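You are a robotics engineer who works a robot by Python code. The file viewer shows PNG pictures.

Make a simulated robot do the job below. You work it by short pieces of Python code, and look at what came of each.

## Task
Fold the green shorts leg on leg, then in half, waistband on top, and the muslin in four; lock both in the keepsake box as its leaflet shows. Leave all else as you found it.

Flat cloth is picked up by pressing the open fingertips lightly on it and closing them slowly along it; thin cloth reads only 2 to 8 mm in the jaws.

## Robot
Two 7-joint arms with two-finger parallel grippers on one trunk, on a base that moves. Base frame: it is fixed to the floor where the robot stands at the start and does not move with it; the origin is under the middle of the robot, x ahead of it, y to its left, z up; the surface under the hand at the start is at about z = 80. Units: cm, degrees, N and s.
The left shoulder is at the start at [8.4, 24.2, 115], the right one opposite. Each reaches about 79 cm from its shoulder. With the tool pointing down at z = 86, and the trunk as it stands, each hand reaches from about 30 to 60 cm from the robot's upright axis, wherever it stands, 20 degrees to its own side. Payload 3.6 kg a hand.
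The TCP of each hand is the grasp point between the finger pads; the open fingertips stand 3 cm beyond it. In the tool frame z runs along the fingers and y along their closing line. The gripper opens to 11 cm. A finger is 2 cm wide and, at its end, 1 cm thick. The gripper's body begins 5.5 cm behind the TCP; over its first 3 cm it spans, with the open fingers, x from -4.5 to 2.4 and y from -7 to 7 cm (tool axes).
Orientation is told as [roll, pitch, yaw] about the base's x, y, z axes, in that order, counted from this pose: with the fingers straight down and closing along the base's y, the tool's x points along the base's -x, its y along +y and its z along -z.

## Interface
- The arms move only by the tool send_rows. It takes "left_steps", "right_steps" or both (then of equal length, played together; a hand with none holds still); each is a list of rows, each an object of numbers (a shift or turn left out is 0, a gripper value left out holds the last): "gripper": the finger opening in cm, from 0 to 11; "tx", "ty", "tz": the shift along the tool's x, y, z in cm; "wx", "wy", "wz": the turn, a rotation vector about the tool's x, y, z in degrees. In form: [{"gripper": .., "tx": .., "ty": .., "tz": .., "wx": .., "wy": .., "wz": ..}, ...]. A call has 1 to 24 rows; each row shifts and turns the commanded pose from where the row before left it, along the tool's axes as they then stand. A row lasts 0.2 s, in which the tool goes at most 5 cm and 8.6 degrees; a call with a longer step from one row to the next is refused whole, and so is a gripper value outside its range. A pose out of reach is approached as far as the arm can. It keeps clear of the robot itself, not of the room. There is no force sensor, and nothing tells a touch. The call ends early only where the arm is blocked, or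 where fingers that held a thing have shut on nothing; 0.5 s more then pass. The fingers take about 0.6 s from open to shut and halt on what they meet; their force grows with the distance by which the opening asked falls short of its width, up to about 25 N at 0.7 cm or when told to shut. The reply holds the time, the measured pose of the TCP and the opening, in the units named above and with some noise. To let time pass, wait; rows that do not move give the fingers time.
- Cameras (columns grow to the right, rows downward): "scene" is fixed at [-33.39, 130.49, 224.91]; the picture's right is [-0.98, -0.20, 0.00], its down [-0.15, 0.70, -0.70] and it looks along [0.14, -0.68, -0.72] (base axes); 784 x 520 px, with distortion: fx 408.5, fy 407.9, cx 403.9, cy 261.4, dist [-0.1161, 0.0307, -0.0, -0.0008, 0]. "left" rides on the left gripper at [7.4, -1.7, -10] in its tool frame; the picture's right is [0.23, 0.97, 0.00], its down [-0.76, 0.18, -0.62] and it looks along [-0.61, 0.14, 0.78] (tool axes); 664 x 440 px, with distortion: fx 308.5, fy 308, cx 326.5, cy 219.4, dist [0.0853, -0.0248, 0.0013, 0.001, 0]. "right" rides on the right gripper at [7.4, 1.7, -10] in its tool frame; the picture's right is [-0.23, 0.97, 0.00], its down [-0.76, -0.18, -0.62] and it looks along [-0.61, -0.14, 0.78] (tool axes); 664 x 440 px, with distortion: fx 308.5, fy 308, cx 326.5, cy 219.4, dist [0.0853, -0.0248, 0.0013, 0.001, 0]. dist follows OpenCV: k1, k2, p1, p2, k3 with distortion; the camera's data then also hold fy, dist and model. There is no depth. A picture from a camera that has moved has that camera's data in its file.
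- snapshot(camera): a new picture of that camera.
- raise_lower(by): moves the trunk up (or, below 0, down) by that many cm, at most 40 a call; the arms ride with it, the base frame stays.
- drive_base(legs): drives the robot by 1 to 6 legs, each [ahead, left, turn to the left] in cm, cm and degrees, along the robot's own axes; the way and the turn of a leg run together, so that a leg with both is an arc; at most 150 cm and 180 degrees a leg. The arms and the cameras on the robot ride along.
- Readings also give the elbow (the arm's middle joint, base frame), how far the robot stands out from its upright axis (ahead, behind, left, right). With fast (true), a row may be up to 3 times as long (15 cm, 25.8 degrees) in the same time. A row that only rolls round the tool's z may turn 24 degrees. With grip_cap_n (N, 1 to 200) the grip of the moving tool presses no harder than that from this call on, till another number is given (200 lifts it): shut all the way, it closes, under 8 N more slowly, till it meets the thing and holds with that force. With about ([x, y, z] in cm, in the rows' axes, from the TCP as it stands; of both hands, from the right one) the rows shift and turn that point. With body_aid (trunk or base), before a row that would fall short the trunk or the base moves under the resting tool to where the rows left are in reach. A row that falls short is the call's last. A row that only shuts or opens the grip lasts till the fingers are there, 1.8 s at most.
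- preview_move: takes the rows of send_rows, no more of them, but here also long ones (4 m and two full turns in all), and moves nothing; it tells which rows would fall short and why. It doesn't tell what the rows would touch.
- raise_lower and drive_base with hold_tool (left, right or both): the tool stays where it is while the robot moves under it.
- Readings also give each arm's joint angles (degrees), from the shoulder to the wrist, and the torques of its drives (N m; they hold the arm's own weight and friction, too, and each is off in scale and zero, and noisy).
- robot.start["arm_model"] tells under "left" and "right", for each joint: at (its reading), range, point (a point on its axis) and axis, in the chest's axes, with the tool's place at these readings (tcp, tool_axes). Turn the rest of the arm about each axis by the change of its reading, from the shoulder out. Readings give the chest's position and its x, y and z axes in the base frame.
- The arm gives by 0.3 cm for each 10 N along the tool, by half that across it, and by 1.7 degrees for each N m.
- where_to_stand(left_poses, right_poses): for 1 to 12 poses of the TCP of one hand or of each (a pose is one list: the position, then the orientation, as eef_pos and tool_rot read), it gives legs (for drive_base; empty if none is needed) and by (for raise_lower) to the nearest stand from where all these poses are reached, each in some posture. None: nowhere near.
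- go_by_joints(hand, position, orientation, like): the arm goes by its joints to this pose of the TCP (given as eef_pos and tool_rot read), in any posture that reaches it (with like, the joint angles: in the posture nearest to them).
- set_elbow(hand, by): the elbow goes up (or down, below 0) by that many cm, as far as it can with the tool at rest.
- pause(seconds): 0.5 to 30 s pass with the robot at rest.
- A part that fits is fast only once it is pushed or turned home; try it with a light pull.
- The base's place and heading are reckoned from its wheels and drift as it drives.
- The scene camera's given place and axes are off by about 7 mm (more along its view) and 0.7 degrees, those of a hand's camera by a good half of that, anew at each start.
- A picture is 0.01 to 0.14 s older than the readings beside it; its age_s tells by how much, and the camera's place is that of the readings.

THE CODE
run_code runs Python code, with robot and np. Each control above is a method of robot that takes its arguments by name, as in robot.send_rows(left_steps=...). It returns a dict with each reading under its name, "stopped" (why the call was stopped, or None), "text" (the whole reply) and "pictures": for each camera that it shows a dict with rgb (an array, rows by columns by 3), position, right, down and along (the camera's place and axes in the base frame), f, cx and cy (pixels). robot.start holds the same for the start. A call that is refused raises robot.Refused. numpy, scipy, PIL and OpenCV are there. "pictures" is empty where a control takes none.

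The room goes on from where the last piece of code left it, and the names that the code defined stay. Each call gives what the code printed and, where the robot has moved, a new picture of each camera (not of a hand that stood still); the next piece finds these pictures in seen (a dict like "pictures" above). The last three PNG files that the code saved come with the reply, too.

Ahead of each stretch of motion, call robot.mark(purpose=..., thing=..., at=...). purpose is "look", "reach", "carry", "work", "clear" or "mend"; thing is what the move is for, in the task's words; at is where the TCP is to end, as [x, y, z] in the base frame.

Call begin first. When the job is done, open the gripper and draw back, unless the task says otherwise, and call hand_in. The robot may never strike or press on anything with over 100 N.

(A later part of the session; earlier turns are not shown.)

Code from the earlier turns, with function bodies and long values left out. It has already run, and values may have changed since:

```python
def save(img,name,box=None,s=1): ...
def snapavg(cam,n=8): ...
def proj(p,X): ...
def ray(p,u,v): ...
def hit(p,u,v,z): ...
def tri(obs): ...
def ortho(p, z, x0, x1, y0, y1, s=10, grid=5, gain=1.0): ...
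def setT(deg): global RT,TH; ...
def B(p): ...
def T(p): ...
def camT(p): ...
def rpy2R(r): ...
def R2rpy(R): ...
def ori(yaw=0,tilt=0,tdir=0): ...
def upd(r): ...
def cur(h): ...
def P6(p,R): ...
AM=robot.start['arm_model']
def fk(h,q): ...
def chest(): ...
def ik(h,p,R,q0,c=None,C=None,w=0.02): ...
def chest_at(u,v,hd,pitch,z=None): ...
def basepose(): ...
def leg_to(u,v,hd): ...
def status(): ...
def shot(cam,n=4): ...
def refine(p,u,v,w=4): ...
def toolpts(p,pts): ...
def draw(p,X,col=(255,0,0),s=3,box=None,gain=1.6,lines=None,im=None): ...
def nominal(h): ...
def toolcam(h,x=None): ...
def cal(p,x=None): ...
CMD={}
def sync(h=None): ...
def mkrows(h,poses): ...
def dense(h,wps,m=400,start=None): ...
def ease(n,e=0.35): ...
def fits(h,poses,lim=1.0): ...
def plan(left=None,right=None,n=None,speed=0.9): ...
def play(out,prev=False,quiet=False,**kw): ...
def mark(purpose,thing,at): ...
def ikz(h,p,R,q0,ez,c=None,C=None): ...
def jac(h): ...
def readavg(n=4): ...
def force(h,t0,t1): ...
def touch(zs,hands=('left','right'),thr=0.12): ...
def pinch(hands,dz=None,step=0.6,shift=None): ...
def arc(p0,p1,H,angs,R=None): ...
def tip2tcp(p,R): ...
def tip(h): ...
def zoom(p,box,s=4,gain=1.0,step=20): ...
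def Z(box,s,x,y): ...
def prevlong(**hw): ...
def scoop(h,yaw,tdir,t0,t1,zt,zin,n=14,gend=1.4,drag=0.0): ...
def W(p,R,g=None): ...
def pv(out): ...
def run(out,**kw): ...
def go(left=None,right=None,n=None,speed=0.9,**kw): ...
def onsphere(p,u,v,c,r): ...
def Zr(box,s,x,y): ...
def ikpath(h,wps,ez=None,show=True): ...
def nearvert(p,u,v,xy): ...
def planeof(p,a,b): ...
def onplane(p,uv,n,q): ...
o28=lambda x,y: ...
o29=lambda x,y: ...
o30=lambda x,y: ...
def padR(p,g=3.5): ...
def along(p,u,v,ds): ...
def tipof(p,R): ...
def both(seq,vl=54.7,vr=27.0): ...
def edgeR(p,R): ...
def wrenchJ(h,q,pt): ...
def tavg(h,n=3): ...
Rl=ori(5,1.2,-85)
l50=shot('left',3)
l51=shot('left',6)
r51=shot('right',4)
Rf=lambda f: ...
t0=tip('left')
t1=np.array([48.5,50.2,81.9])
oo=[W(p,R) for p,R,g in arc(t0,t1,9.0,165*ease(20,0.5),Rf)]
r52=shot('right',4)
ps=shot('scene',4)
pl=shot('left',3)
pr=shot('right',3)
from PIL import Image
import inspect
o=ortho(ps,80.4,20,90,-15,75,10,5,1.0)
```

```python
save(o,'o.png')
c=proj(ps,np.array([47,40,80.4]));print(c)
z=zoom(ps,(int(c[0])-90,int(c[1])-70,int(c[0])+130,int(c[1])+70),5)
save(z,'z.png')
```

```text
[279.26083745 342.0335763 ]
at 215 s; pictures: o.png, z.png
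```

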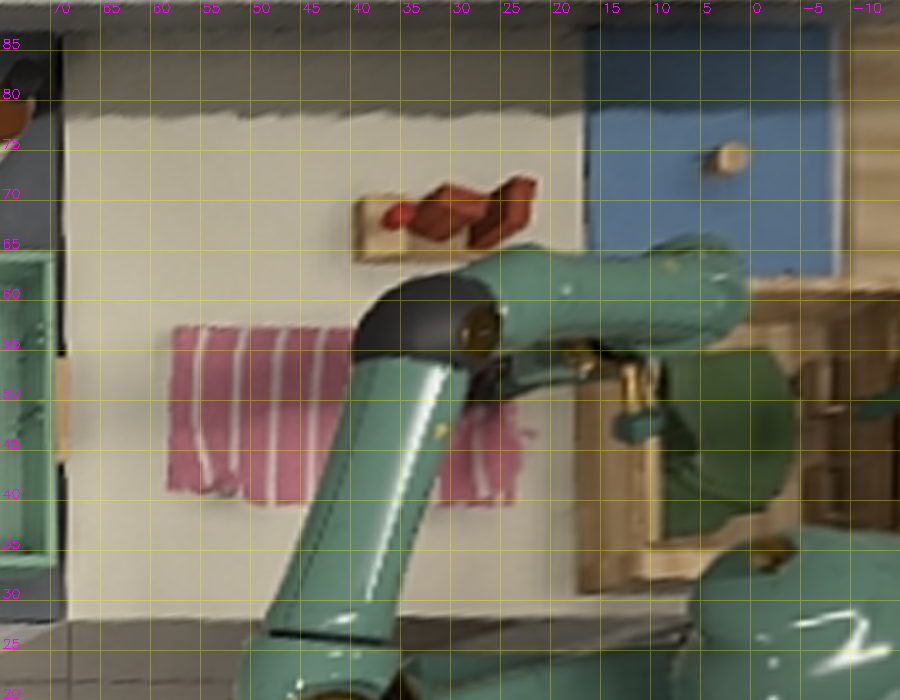

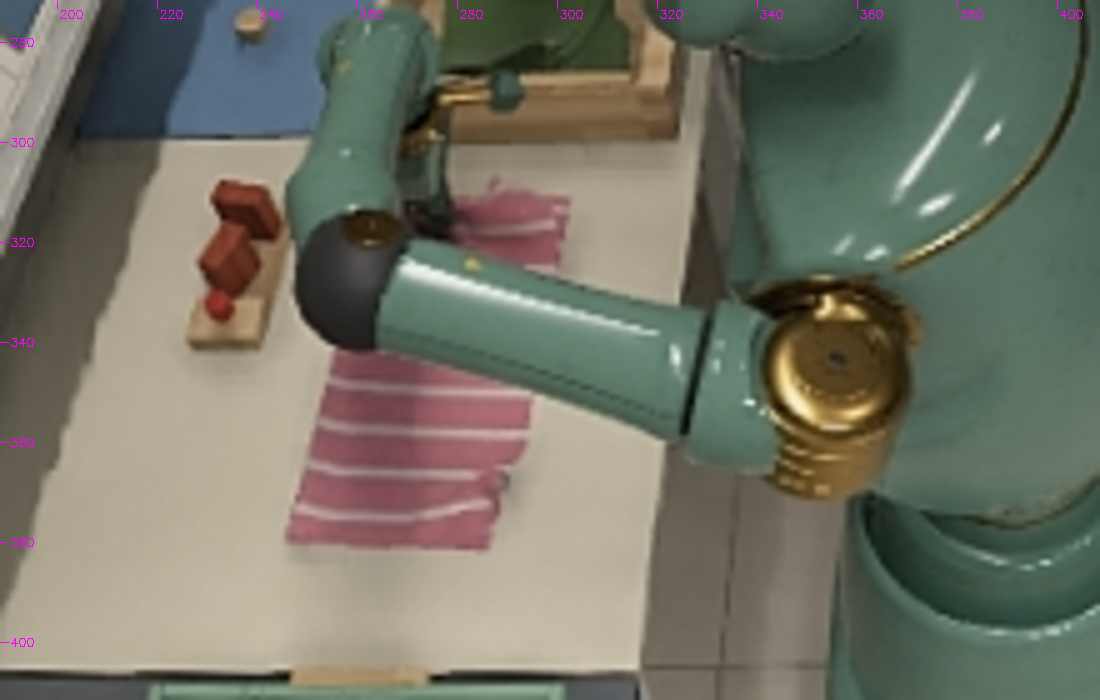

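```python
print([ (r) for r in AM['left']['range']]); print(AM['right']['range'])
print('CMD',tip('left'),CMD['left'][2])
ikpath('left',[W((48.5,27.1,80.5),ori(5,2,-90)),W((50,27,85),ori(-30)),W((53,26,86),ori(-60)),W((54.5,25,85),ori(-90)),W((54.5,25,80.3),ori(-90,4,180)),
  W((50,32,94),ori(-90)),W((45,40,101),ori(-90)),W((50,36,99),ori(-130)),W((55,30,95),ori(-170)),W((55,22,92),ori(-180,15,-90)),W((55,38,97),ori(-180)),W((55,48,92),ori(-180,10,90)),W((55,55,82),ori(-180,20,90))])
print()
ikpath('right',[W((42,15,98),ori(40,20,90)),W((43,28,92),ori(80,45,90)),W((44,42,87),ori(90,55,90)),W((42,38,92),ori(50,40,90)),W((40,30,95),ori(10,25,90)),W((40,22,92),ori(0,10,90)),W((40,38,97),ori(0,25,90)),W((40,48,92),ori(0,35,90)),W((40,55,82),ori(0,40,90))])
```

```text
[[-66.0, 170.0], [-23.0, 147.0], [-147.0, 147.0], [2.0, 144.0], [-164.0, 164.0], [-164.0, 164.0], [-172.0, 172.0]]
[[-66.0, 170.0], [-23.0, 147.0], [-147.0, 147.0], [2.0, 144.0], [-164.0, 164.0], [-164.0, 164.0], [-172.0, 172.0]]
CMD [48.5        28.19665596 84.18166811] 0.0
left [48. 27. 83.] [ 114.   -9. -112.   77.  128.  -80.  109.] 0.0 elb [ 42.  54. 112.] wr [ 49.  28. 102.]
left [50. 27. 88.] [ 114.   -9. -104.   72.  132.  -94.   77.] 0.0 elb [ 42.  54. 112.] wr [ 50.  27. 107.]
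left [53. 26. 89.] [ 110.  -12.  -98.   60.  130. -102.   44.] 0.0 elb [ 41.  52. 110.] wr [ 53.  26. 108.]
left [54. 25. 88.] [ 105.  -16.  -93.   51.  126. -106.   11.] 0.0 elb [ 41.  50. 108.] wr [ 54.  25. 107.]
left [55. 25. 83.] [  99.  -19.  -94.   42.  125. -105.    4.] 0.0 elb [ 40.  49. 105.] wr [ 56.  25. 102.]
left [50. 32. 97.] [ 119.    2.  -94.   81.  140. -108.   24.] 0.0 elb [ 42.  60. 116.] wr [ 50.  32. 116.]
left [ 45.  40. 104.] [ 131.   17.  -92.  101.  151. -111.   29.] 0.0 elb [ 39.  68. 121.] wr [ 45.  40. 123.]
left [ 50.  36. 102.] [ 118.    8.  -83.   85.  146. -124.   -8.] 0.0 elb [ 42.  63. 116.] wr [ 50.  36. 121.]
left [55. 30. 98.] [ 107.   -7.  -74.   61.  133. -132.  -53.] 0.0 elb [ 42.  55. 110.] wr [ 55.  30. 117.]
left [55. 23. 95.] [  99.  -13.  -68.   57.  115. -113.  -76.] 0.0 elb [ 41.  52. 106.] wr [ 55.  28. 113.]
left [ 55.  38. 100.] [ 112.    8.  -80.   76.  141. -128.  -65.] 0.0 elb [ 42.  63. 113.] wr [ 55.  38. 119.]
left [55. 47. 95.] [ 110.   20.  -87.   88.  139. -132.  -64.] 0.0 elb [ 42.  70. 111.] wr [ 55.  44. 114.]
left [55. 54. 85.] [  99.   26.  -91.   91.  125. -132.  -67.] 0.0 elb [ 41.  73. 105.] wr [ 55.  47. 103.]

right [ 42.  14. 101.] [ 122.   69.  -88.  125.  148. -102.   50.] 0.0 elb [ 25. -15. 112.] wr [ 42.   7. 119.]
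right [43. 26. 94.] [ 94.  61. -78. 128. 125. -64.  -3.] 0.0 elb [ 29. -13. 105.] wr [ 43.  12. 108.]
right [44. 40. 89.] [ 81.  38. -80. 119.  99. -48.  -5.] 0.0 elb [36. -4. 98.] wr [ 44.  24. 100.]
right [42. 36. 94.] [104.  40. -88. 126. 111. -61.  51.] 0.0 elb [ 37.  -5. 108.] wr [ 42.  24. 109.]
right [40. 29. 98.] [125.  47. -98. 131. 130. -73.  92.] 0.0 elb [ 33.  -7. 116.] wr [ 40.  21. 115.]
right [40. 21. 95.] [ 132.   51. -108.  132.  132.  -86.  102.] 0.0 elb [ 31.  -9. 117.] wr [ 40.  18. 114.]
right [ 40.  37. 100.] [129.  31. -97. 123. 129. -69. 109.] 0.0 elb [ 37.  -0. 119.] wr [ 40.  29. 117.]
right [40. 46. 94.] [117.  17. -98. 117. 106. -55. 116.] 0.0 elb [ 41.   7. 114.] wr [ 40.  35. 110.]
right [40. 53. 84.] [ 100.    7. -102.  106.   83.  -47.  119.] 0.0 elb [ 42.  13. 105.] wr [40. 41. 99.]
at 215 s; pictures: none, as the robot has not moved
```

```python
R0=ori(5,2,-90)
mark('mend','muslin',tip2tcp((48.5,27.1,80.35),R0))
o=plan(left=[W((48.5,27.4,82),R0,0),W((48.5,27.1,80.35),R0,0)],n=4)
o['left']+= [W((48.5,27.1,80.3),R0,g) for g in (1.3,2.0,2.8,3.6,4.4)]
run(o)
R1=ori(-90,4,180)
mark('reach','muslin',tip2tcp((54.5,25.5,85),R1))
go(left=[W((48.5,27.1,82.5),R0,4.4),W((50,27,85.5),ori(-25),4.6),W((53,26,86.5),ori(-60,2,180),4.8),W((54.5,25.5,85),R1,4.8)])
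status()
pl=shot('left',3);ps=shot('scene',3);pr=shot('right',3)
save(ortho(cal(pl),80.6,34,64,15,45,26,5,1.2),'o.png')
```

```text
rows 9 err {'left': [0.03, -0.05, 0.08]} w {'left': 4.34}
rows 16 err {'left': [0.04, 0.05, -0.2]} w {'left': 4.7}
left [54.75 25.55 87.79] [ -4.3   0.2 -89.9] w 4.7 q [103, -17, -89, 46, 128, -112, 10] elb [ 40.  50. 107.]
right [ 42.1    2.99 100.9 ] [0.1 0.  5.2] w 5.88 q [135, 74, -100, 121, 152, -128, 88] elb [ 21. -16. 113.]
t 220.9 base [ 0.56 37.71 -0.2 ] chest [  9.5  37.6 108.4] pitch 14.8 [-19.8, 56.5] stopped: None
at 221 s; pictures: scene, left, o.png
```

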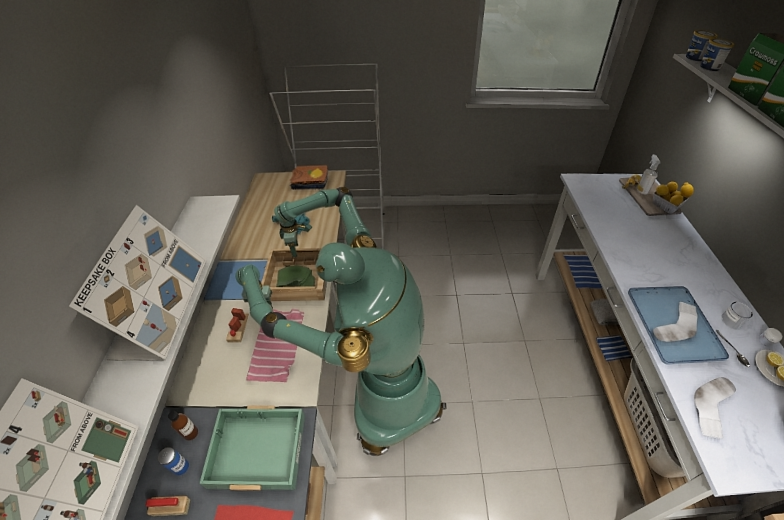

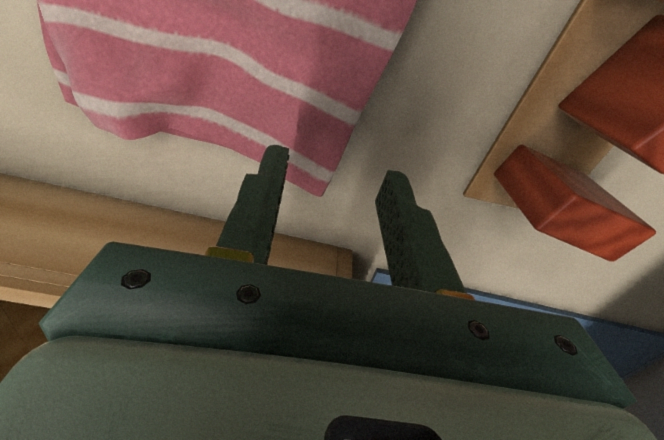

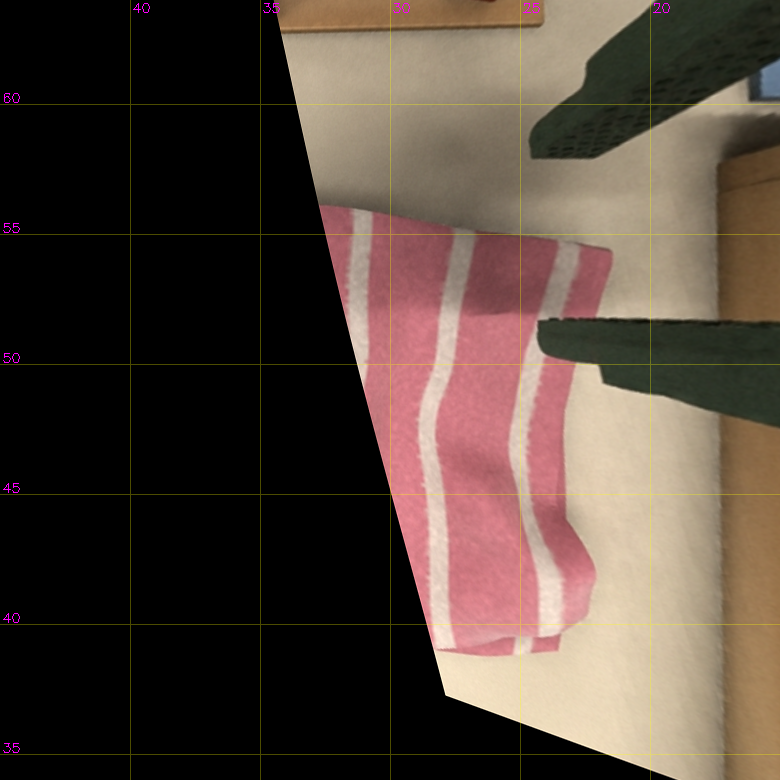

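```python
save(zoom(pr,(520,0,664,200),5,1.3),'zr.png')
save(zoom(pl,(220,60,420,220),5,1.3),'zl.png')
save(ortho(cal(pr),80.6,34,64,15,45,26,5,1.2),'o.png')
```

```text
at 221 s; pictures: zr.png, zl.png, o.png
```

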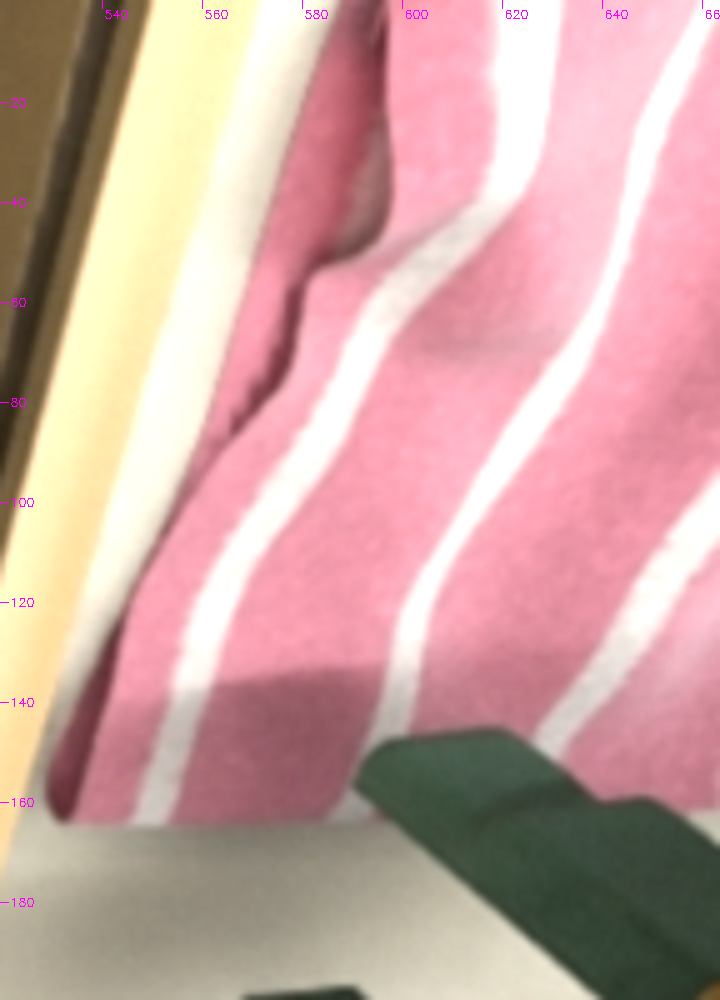

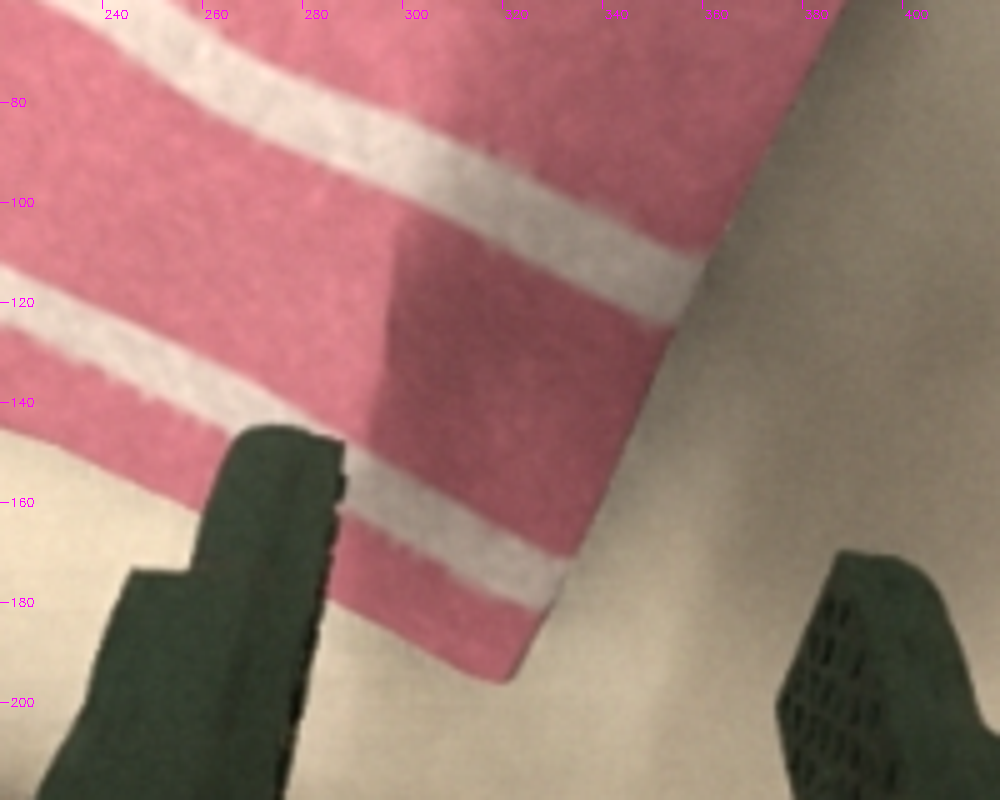

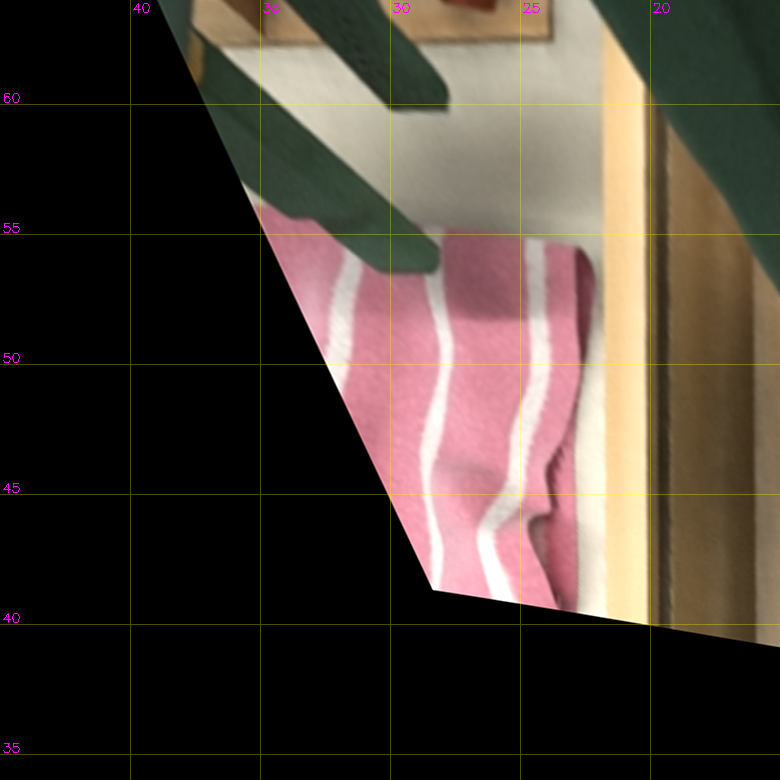

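```python
print(tri([(cal(pl),321,195),(cal(pr),533,163)]))
R1=ori(-96,4,174)
mark('reach','muslin',tip2tcp((53.5,23.9,80.4),R1))
go(left=[W((53.6,24.1,82.8),R1,4.8),W((53.5,23.9,81.1),R1,4.8)],n=4)
print(cur('left')[0]-CMD['left'][0])
touch([83.7,83.45,83.25,83.05],hands=('left',),thr=0.08)
pl=shot('left',3);pr=shot('right',3)
save(zoom(pr,(500,60,664,260),5,1.3),'zr.png')
save(zoom(pl,(220,60,460,240),4,1.3),'zl.png')
```

```text
(array([54.11053279, 22.24548451, 81.39579018]), [array([-2.7, -2.5]), array([-1.2,  2.2])])
rows 4 err {'left': [-0.0, -0.02, -0.2]} w {'left': 4.7}
[-0.00418403 -0.01733251 -0.20269215]
left 83.7 dz -0.18 F [-0.2  1.4  0.7] [16.85, -1.74, 3.96, 0.15, -0.12, 0.1, -0.01]
left 83.45 dz -0.07 F [0.5 0.5 4. ] [15.17, -1.16, 3.46, 0.26, -0.02, 0.21, 0.02]
left 83.25 dz 0.11 F [-1.   2.3  7.3] [14.13, -1.36, 3.05, -0.02, -0.18, 0.33, -0.05]
at 224 s; pictures: scene, left, zr.png, zl.png
```

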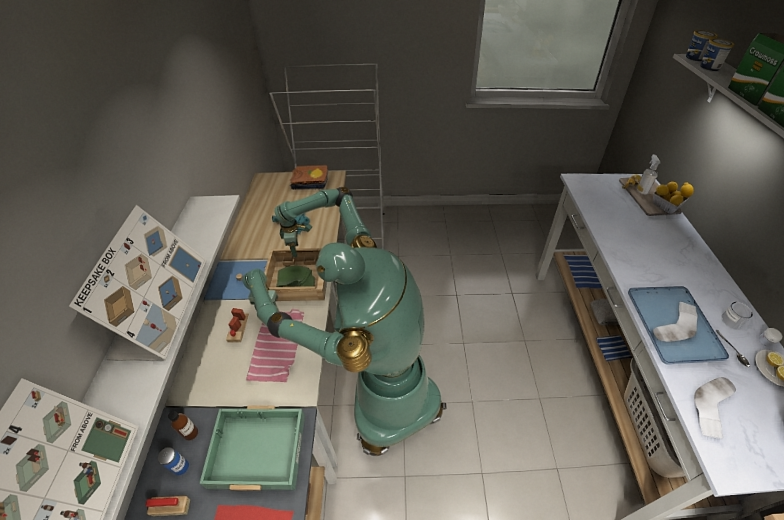

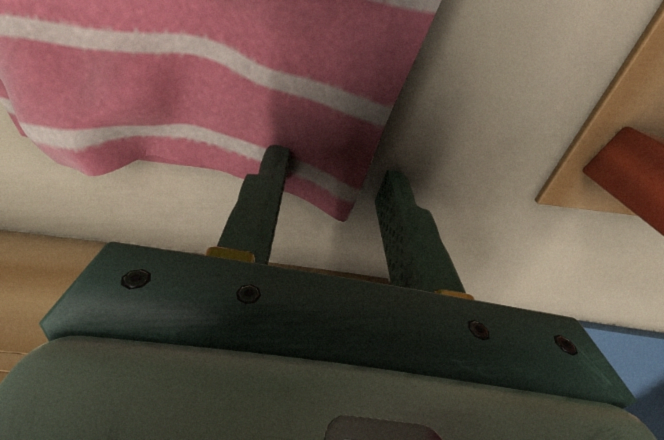

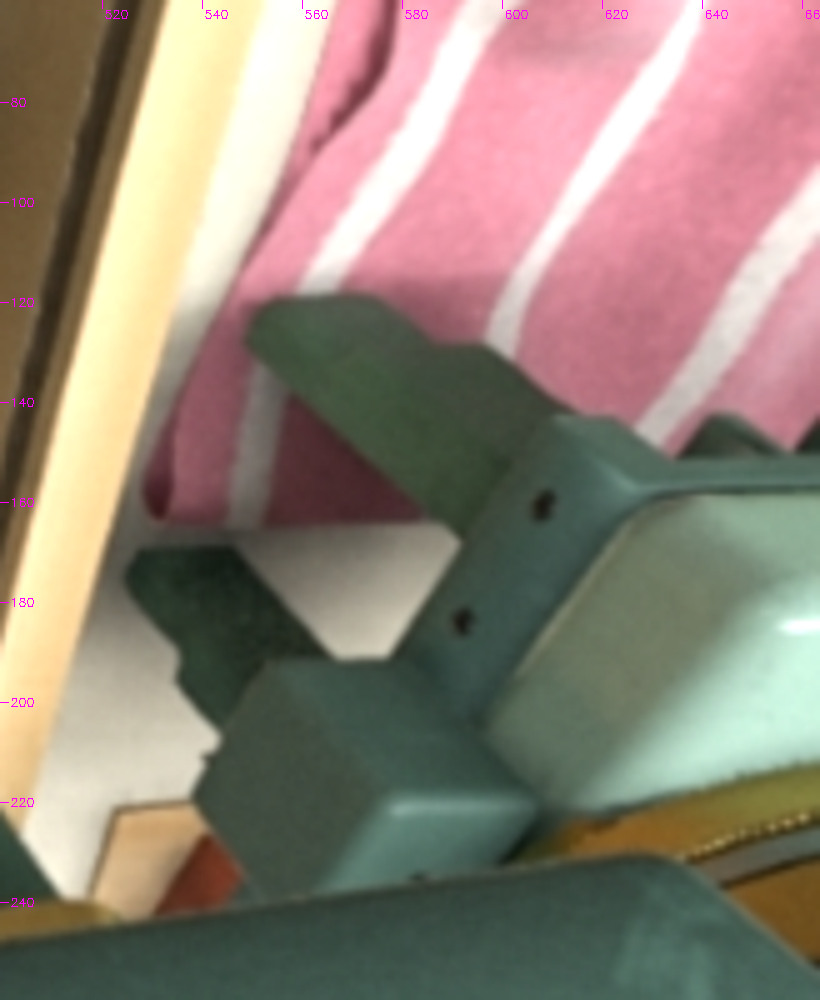

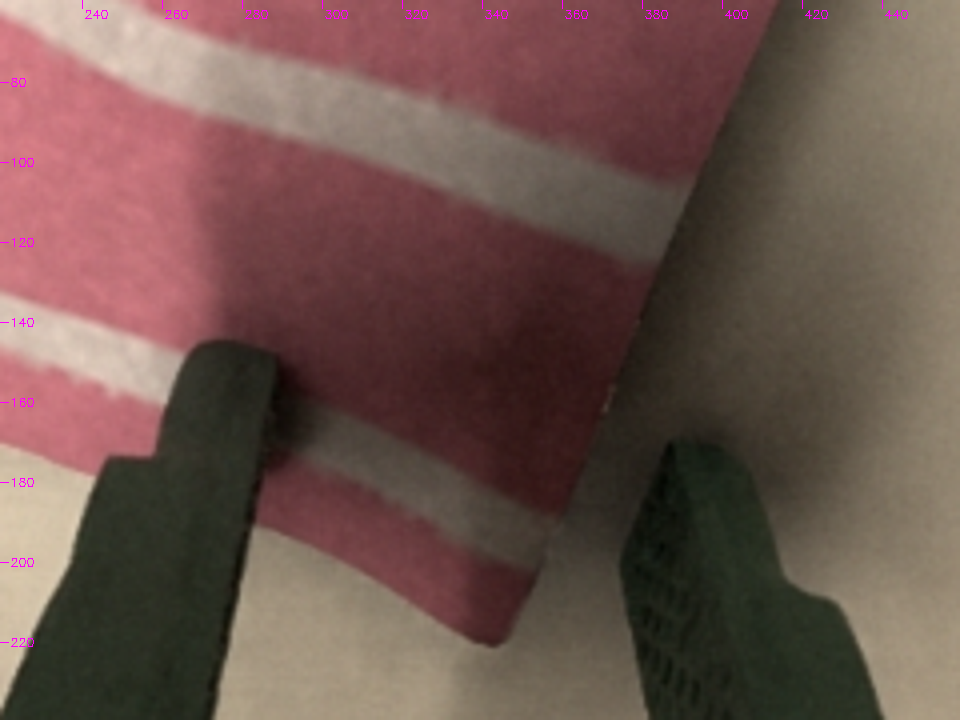

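```python
o={'left':scoop('left',-96,174,4,9,80.14,80.4,n=8)}
mark('reach','muslin',o['left'][-1][0])
run(o)
print(tip('left'))
pl=shot('left',2);pr=shot('right',2)
save(zoom(pr,(500,60,664,260),5,1.3),'zr.png')
save(zoom(pl,(220,60,460,240),4,1.3),'zl.png')
```

```text
rows 10 err {'left': [0.12, -0.02, 0.01]} w {'left': 0.22}
[51.66903721 24.09244194 80.3123967 ]
at 226 s; pictures: scene, left, zr.png, zl.png
```

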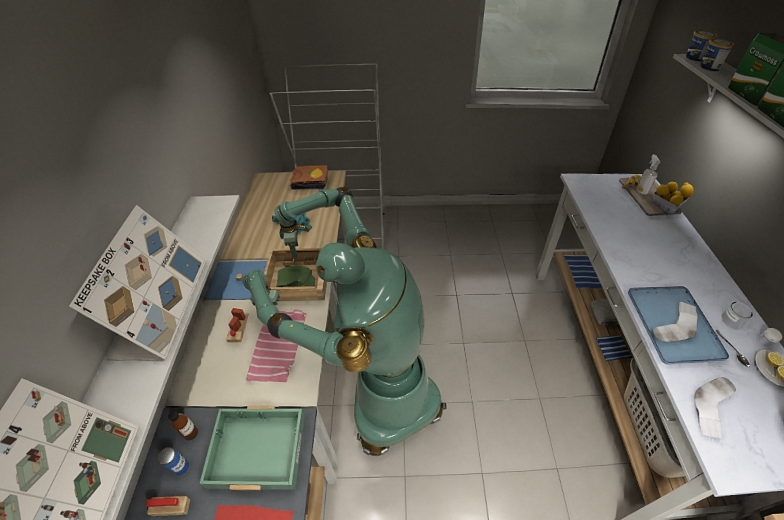

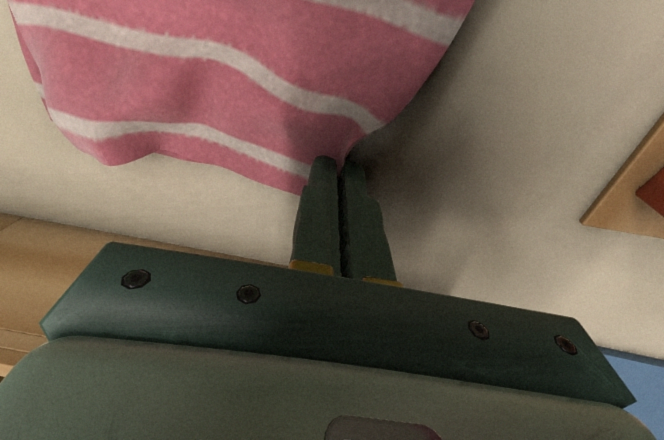

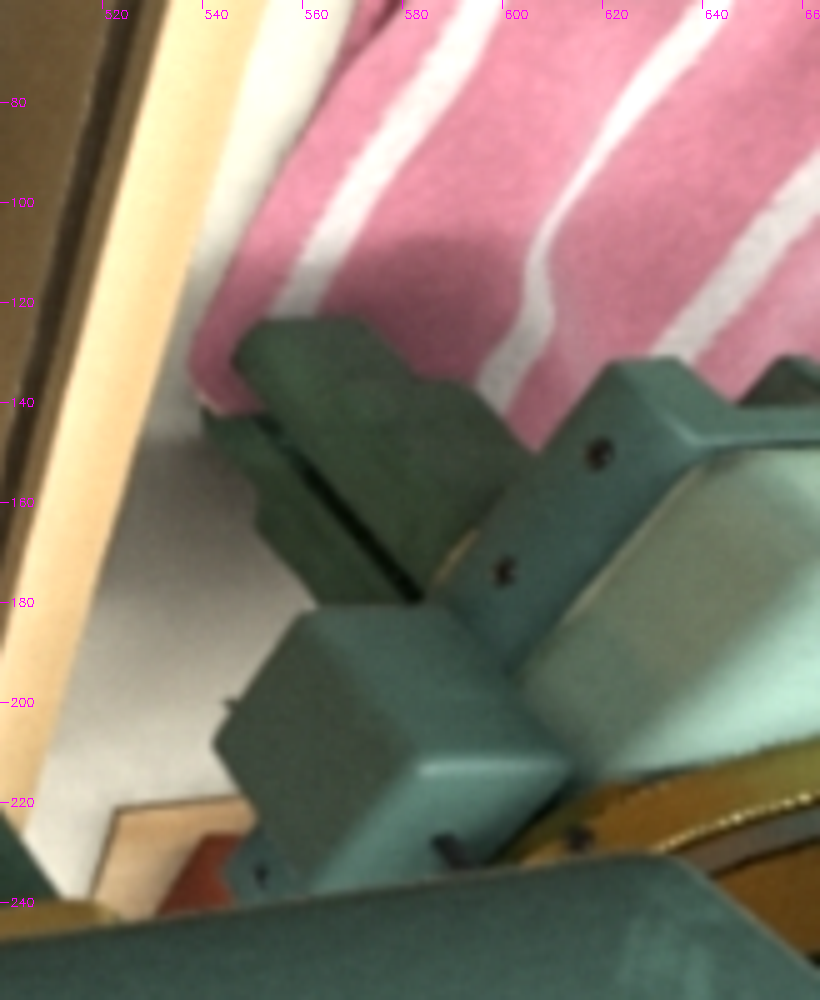

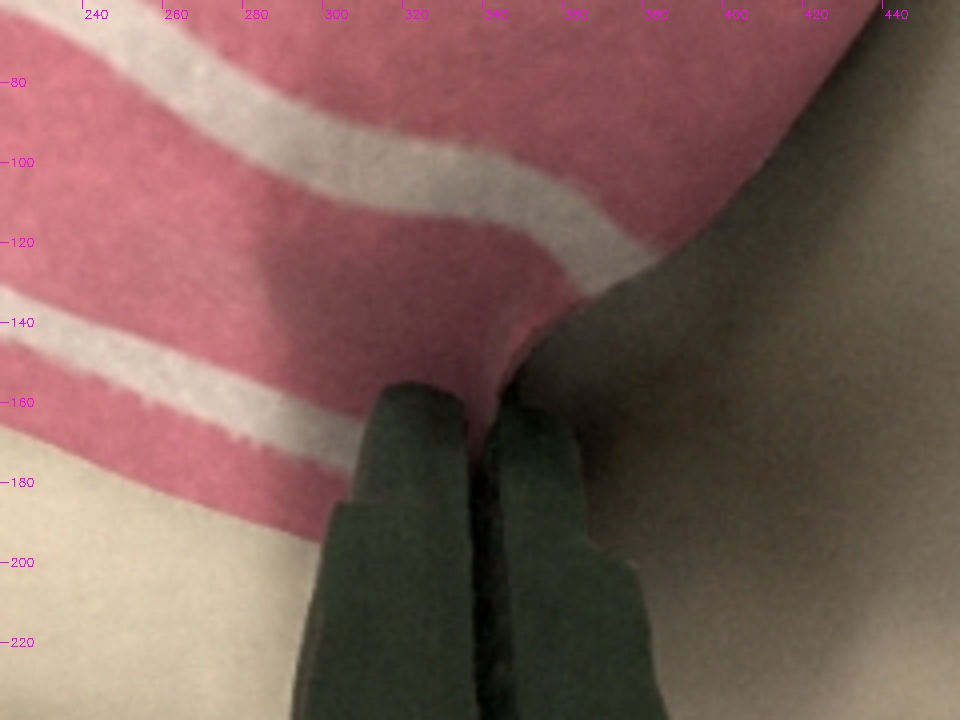

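```python
mark('work','muslin',tip2tcp((51,27,89),ori(-92,3,174)))
go(left=[W((51.5,24.6,83.5),ori(-95,7,174)),W((51,27,89),ori(-92,3,174))],n=5)
pl=shot('left',2);pr=shot('right',2);ps=shot('scene',3)
save(zoom(pr,(500,0,664,200),5,1.3),'zr.png')
save(zoom(ps,(230,290,320,400),8,1.3),'zs.png')
```

```text
rows 5 err {'left': [-0.04, -0.0, -0.1]} w {'left': 0.2}
at 227 s; pictures: scene, left, zr.png, zs.png
```

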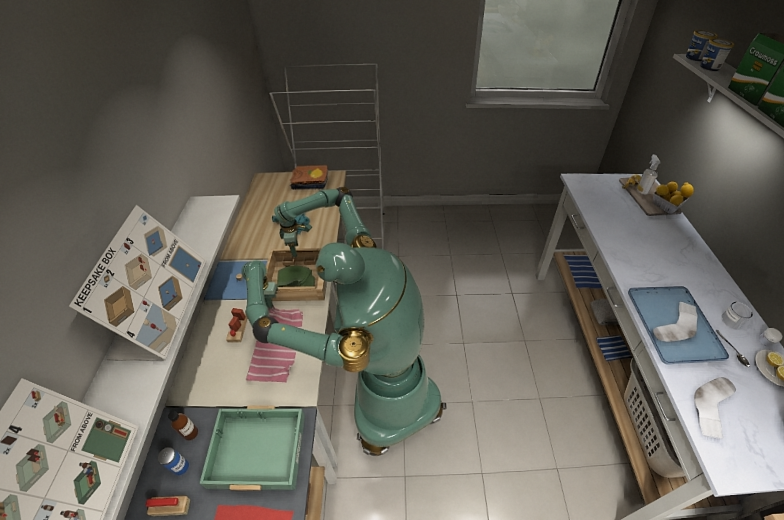

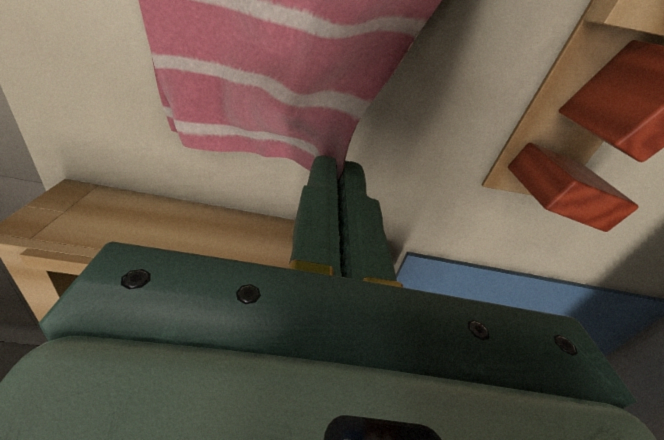

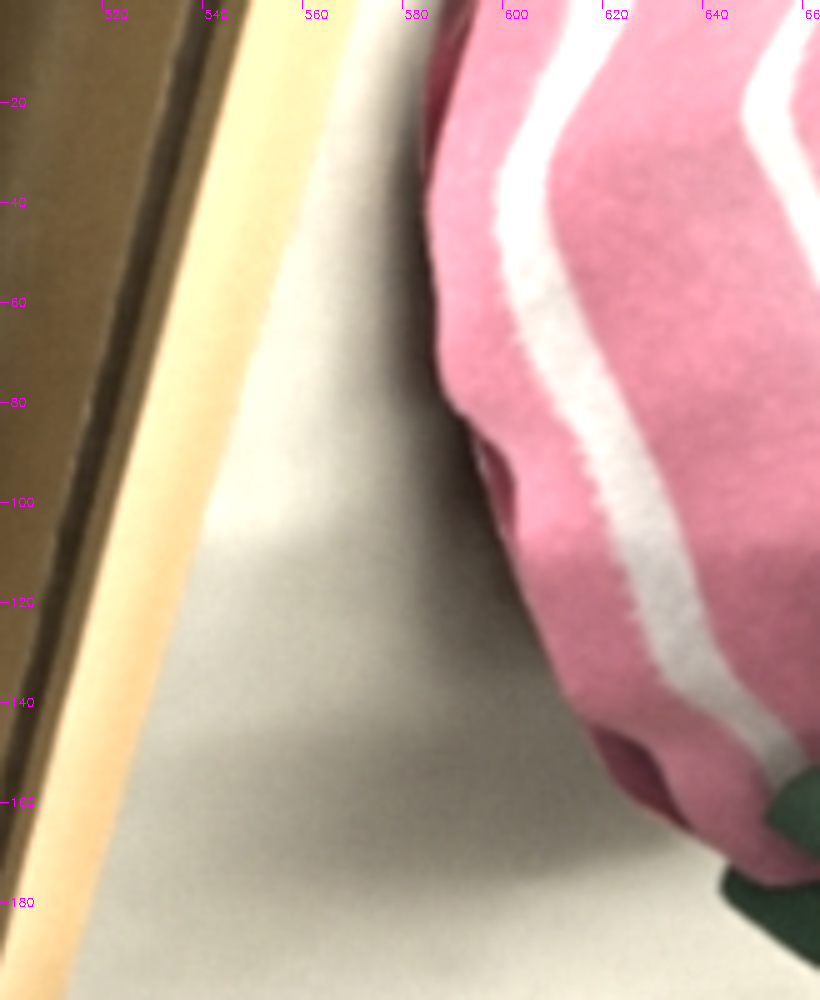

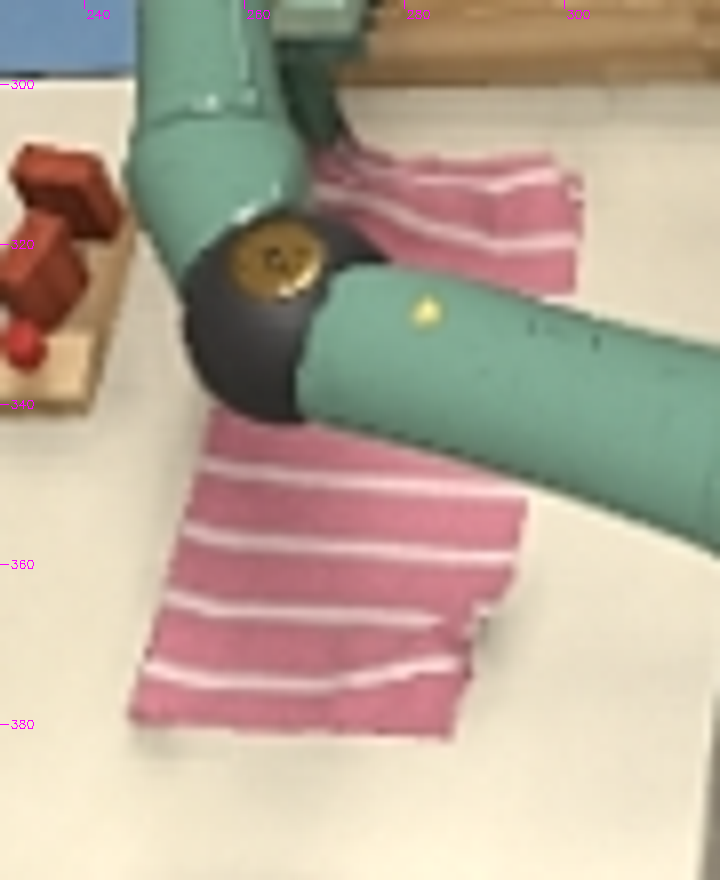

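```python
Lw=[W((49.5,32,95),ori(-91,1,174)),W((47.5,38,99.3),ori(-90)),W((46.5,42,100.8),ori(-90))]
Rw=[W((42.3,10,98),ori(30,14,90),6.5),W((43,19,96.5),ori(62,35,90),7.5),W((44,28,94),ori(88,52,90),8)]
mark('reach','muslin',Rw[-1][0])
go(left=Lw,right=Rw)
status()
pl=shot('left',2);pr=shot('right',3);ps=shot('scene',3)
save(zoom(ps,(230,290,320,400),8,1.3),'zs.png')
save(np.ascontiguousarray(np.clip(pr['rgb'][::-1,::-1]*1.2,0,255).astype('uint8')),'rf.png',None,2)
```

```text
rows 16 err {'left': [-0.01, -0.0, -0.16], 'right': [0.06, 0.03, -0.13]} w {'left': 0.22, 'right': 7.9}
left [ 46.49  42.   103.64] [ -0.1   0.3 -90.2] w 0.22 q [126, 20, -88, 100, 151, -118, 31] elb [ 40.  70. 119.]
right [44.06 25.67 95.72] [  2.8 -52.   86.4] w 7.9 q [93, 63, -78, 125, 132, -58, -21] elb [ 28. -13. 105.]
t 230.9 base [ 0.56 37.71 -0.2 ] chest [  9.5  37.6 108.5] pitch 14.7 [-19.8, 56.5] stopped: None
at 231 s; pictures: scene, right, left, zs.png, rf.png
```

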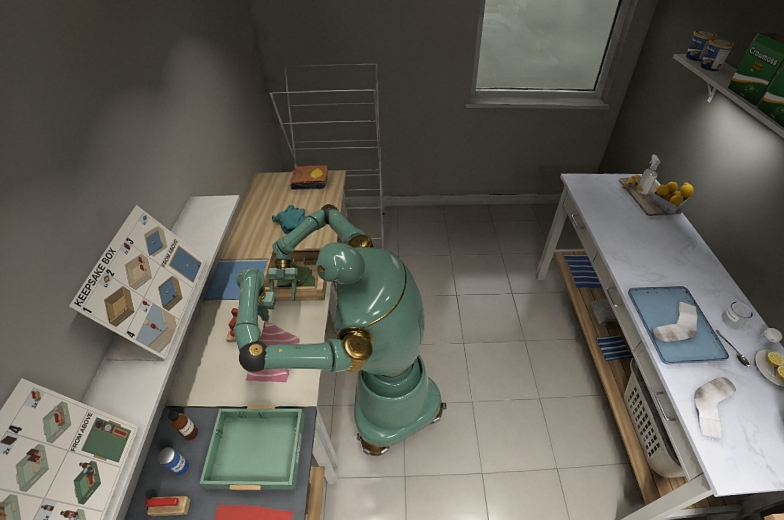

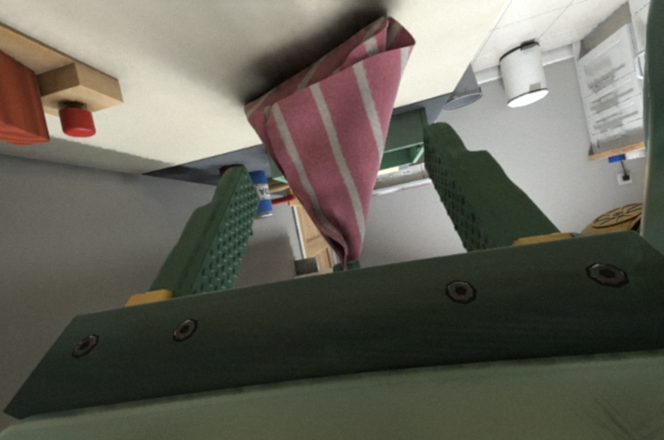

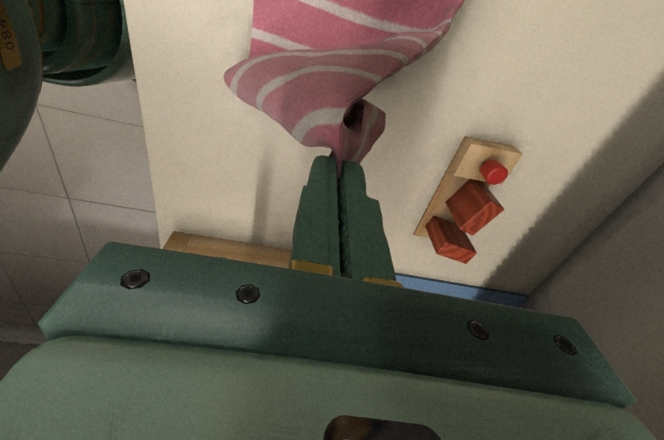

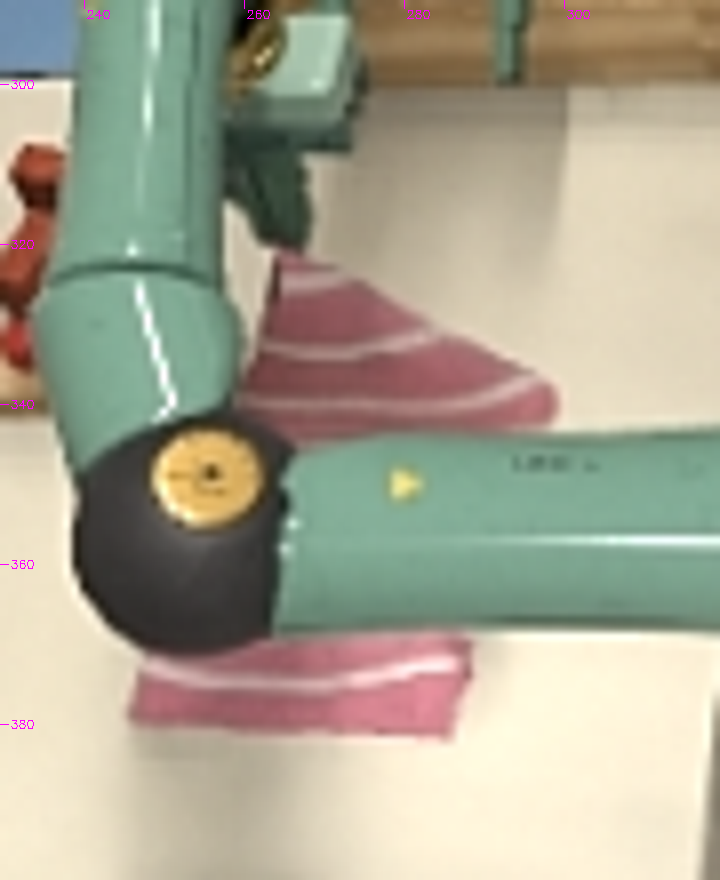

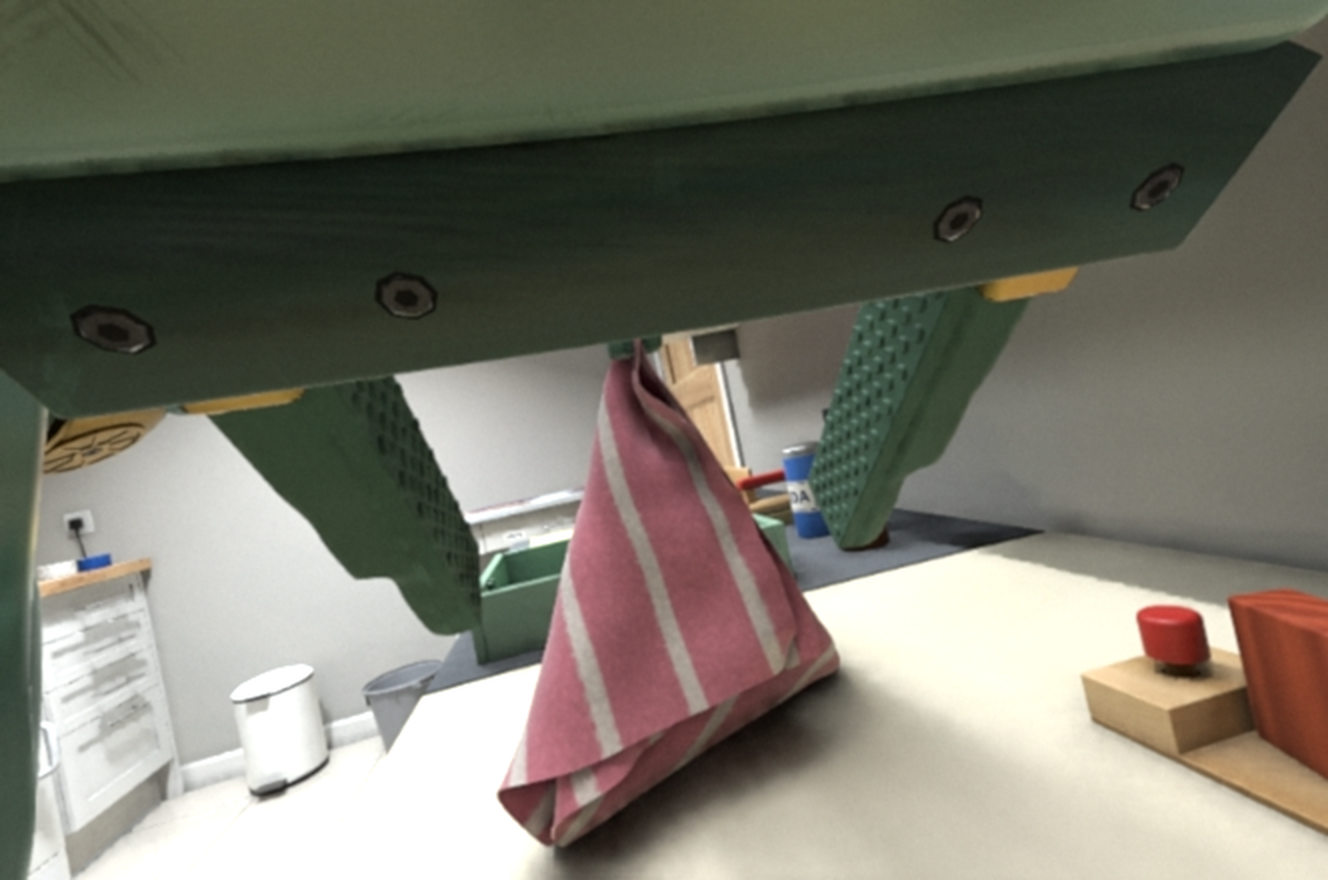

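```python
print(tri([(cal(pl),385,115),(cal(pr),663-795/2,439-632/2)]))
print(tri([(cal(pl),224,76),(cal(pr),663-500/2,439-795/2)]))
mark('work','muslin',tip2tcp((45,40,100.8),ori(-160)))
go(left=[W((45.7,41,100.8),ori(-125)),W((45,40,100.8),ori(-160))])
pl=shot('left',2);pr=shot('right',3);ps=shot('scene',3)
save(zoom(ps,(230,290,320,400),8,1.3),'zs.png')
def flip(p,g=1.2): return np.ascontiguousarray(np.clip(p['rgb'][::-1,::-1]*g,0,255).astype('uint8'))
save(flip(pr),'rf.png',None,2)
```

```text
(array([51.12818788, 41.15761703, 86.51436863]), [array([-3.5, -2. ]), array([-3.4,  1.9])])
(array([37.15641346, 40.17156602, 83.87402567]), [array([1.4, 0.2]), array([ 1.6, -0.1])])
rows 11 err {'left': [0.07, 0.02, -0.15]} w {'left': 0.2}
at 234 s; pictures: scene, left, zs.png, rf.png
```

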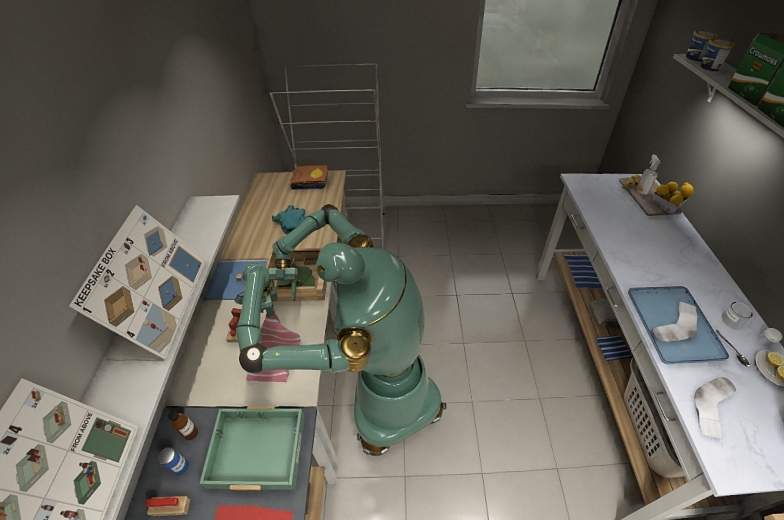

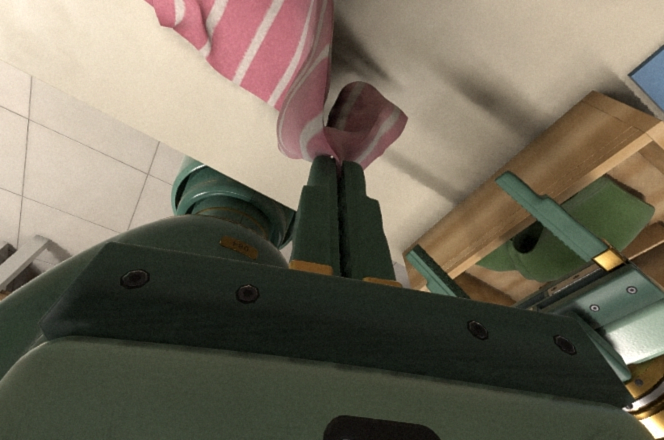

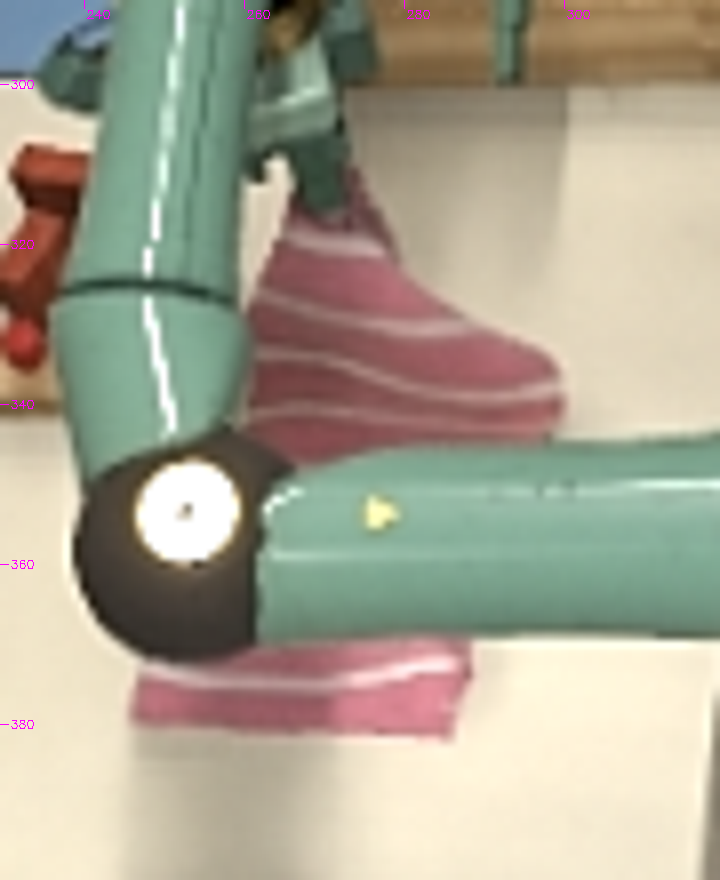

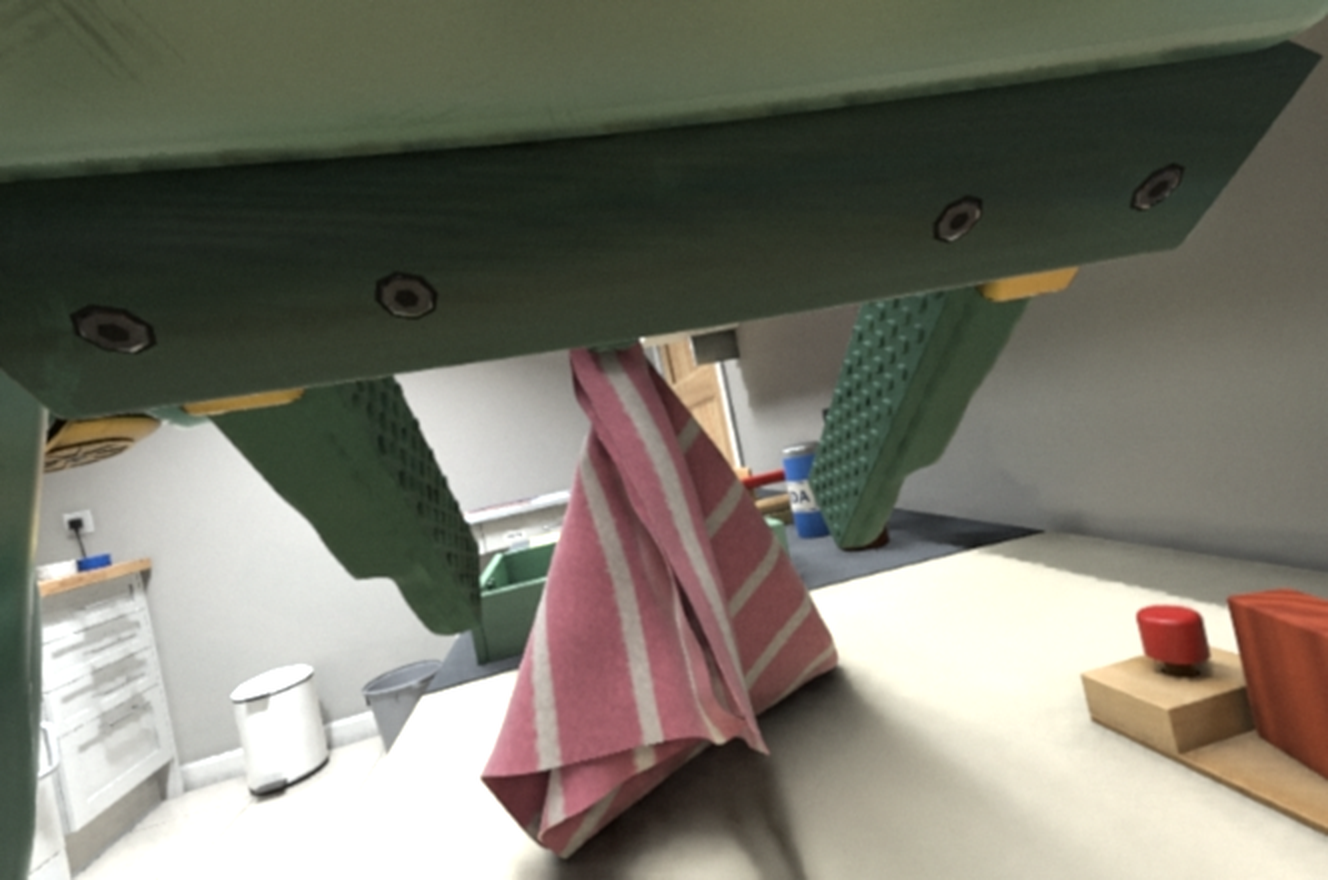

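```python
pl=shot('left',4);pr=shot('right',4)
save(zoom(pl,(270,50,430,190),6,1.4,10),'zl.png')
z=zoom(pr,(240,20,400,180),6,1.3,10);save(z,'zr.png')
```

```text
at 234 s; pictures: zl.png, zr.png
```

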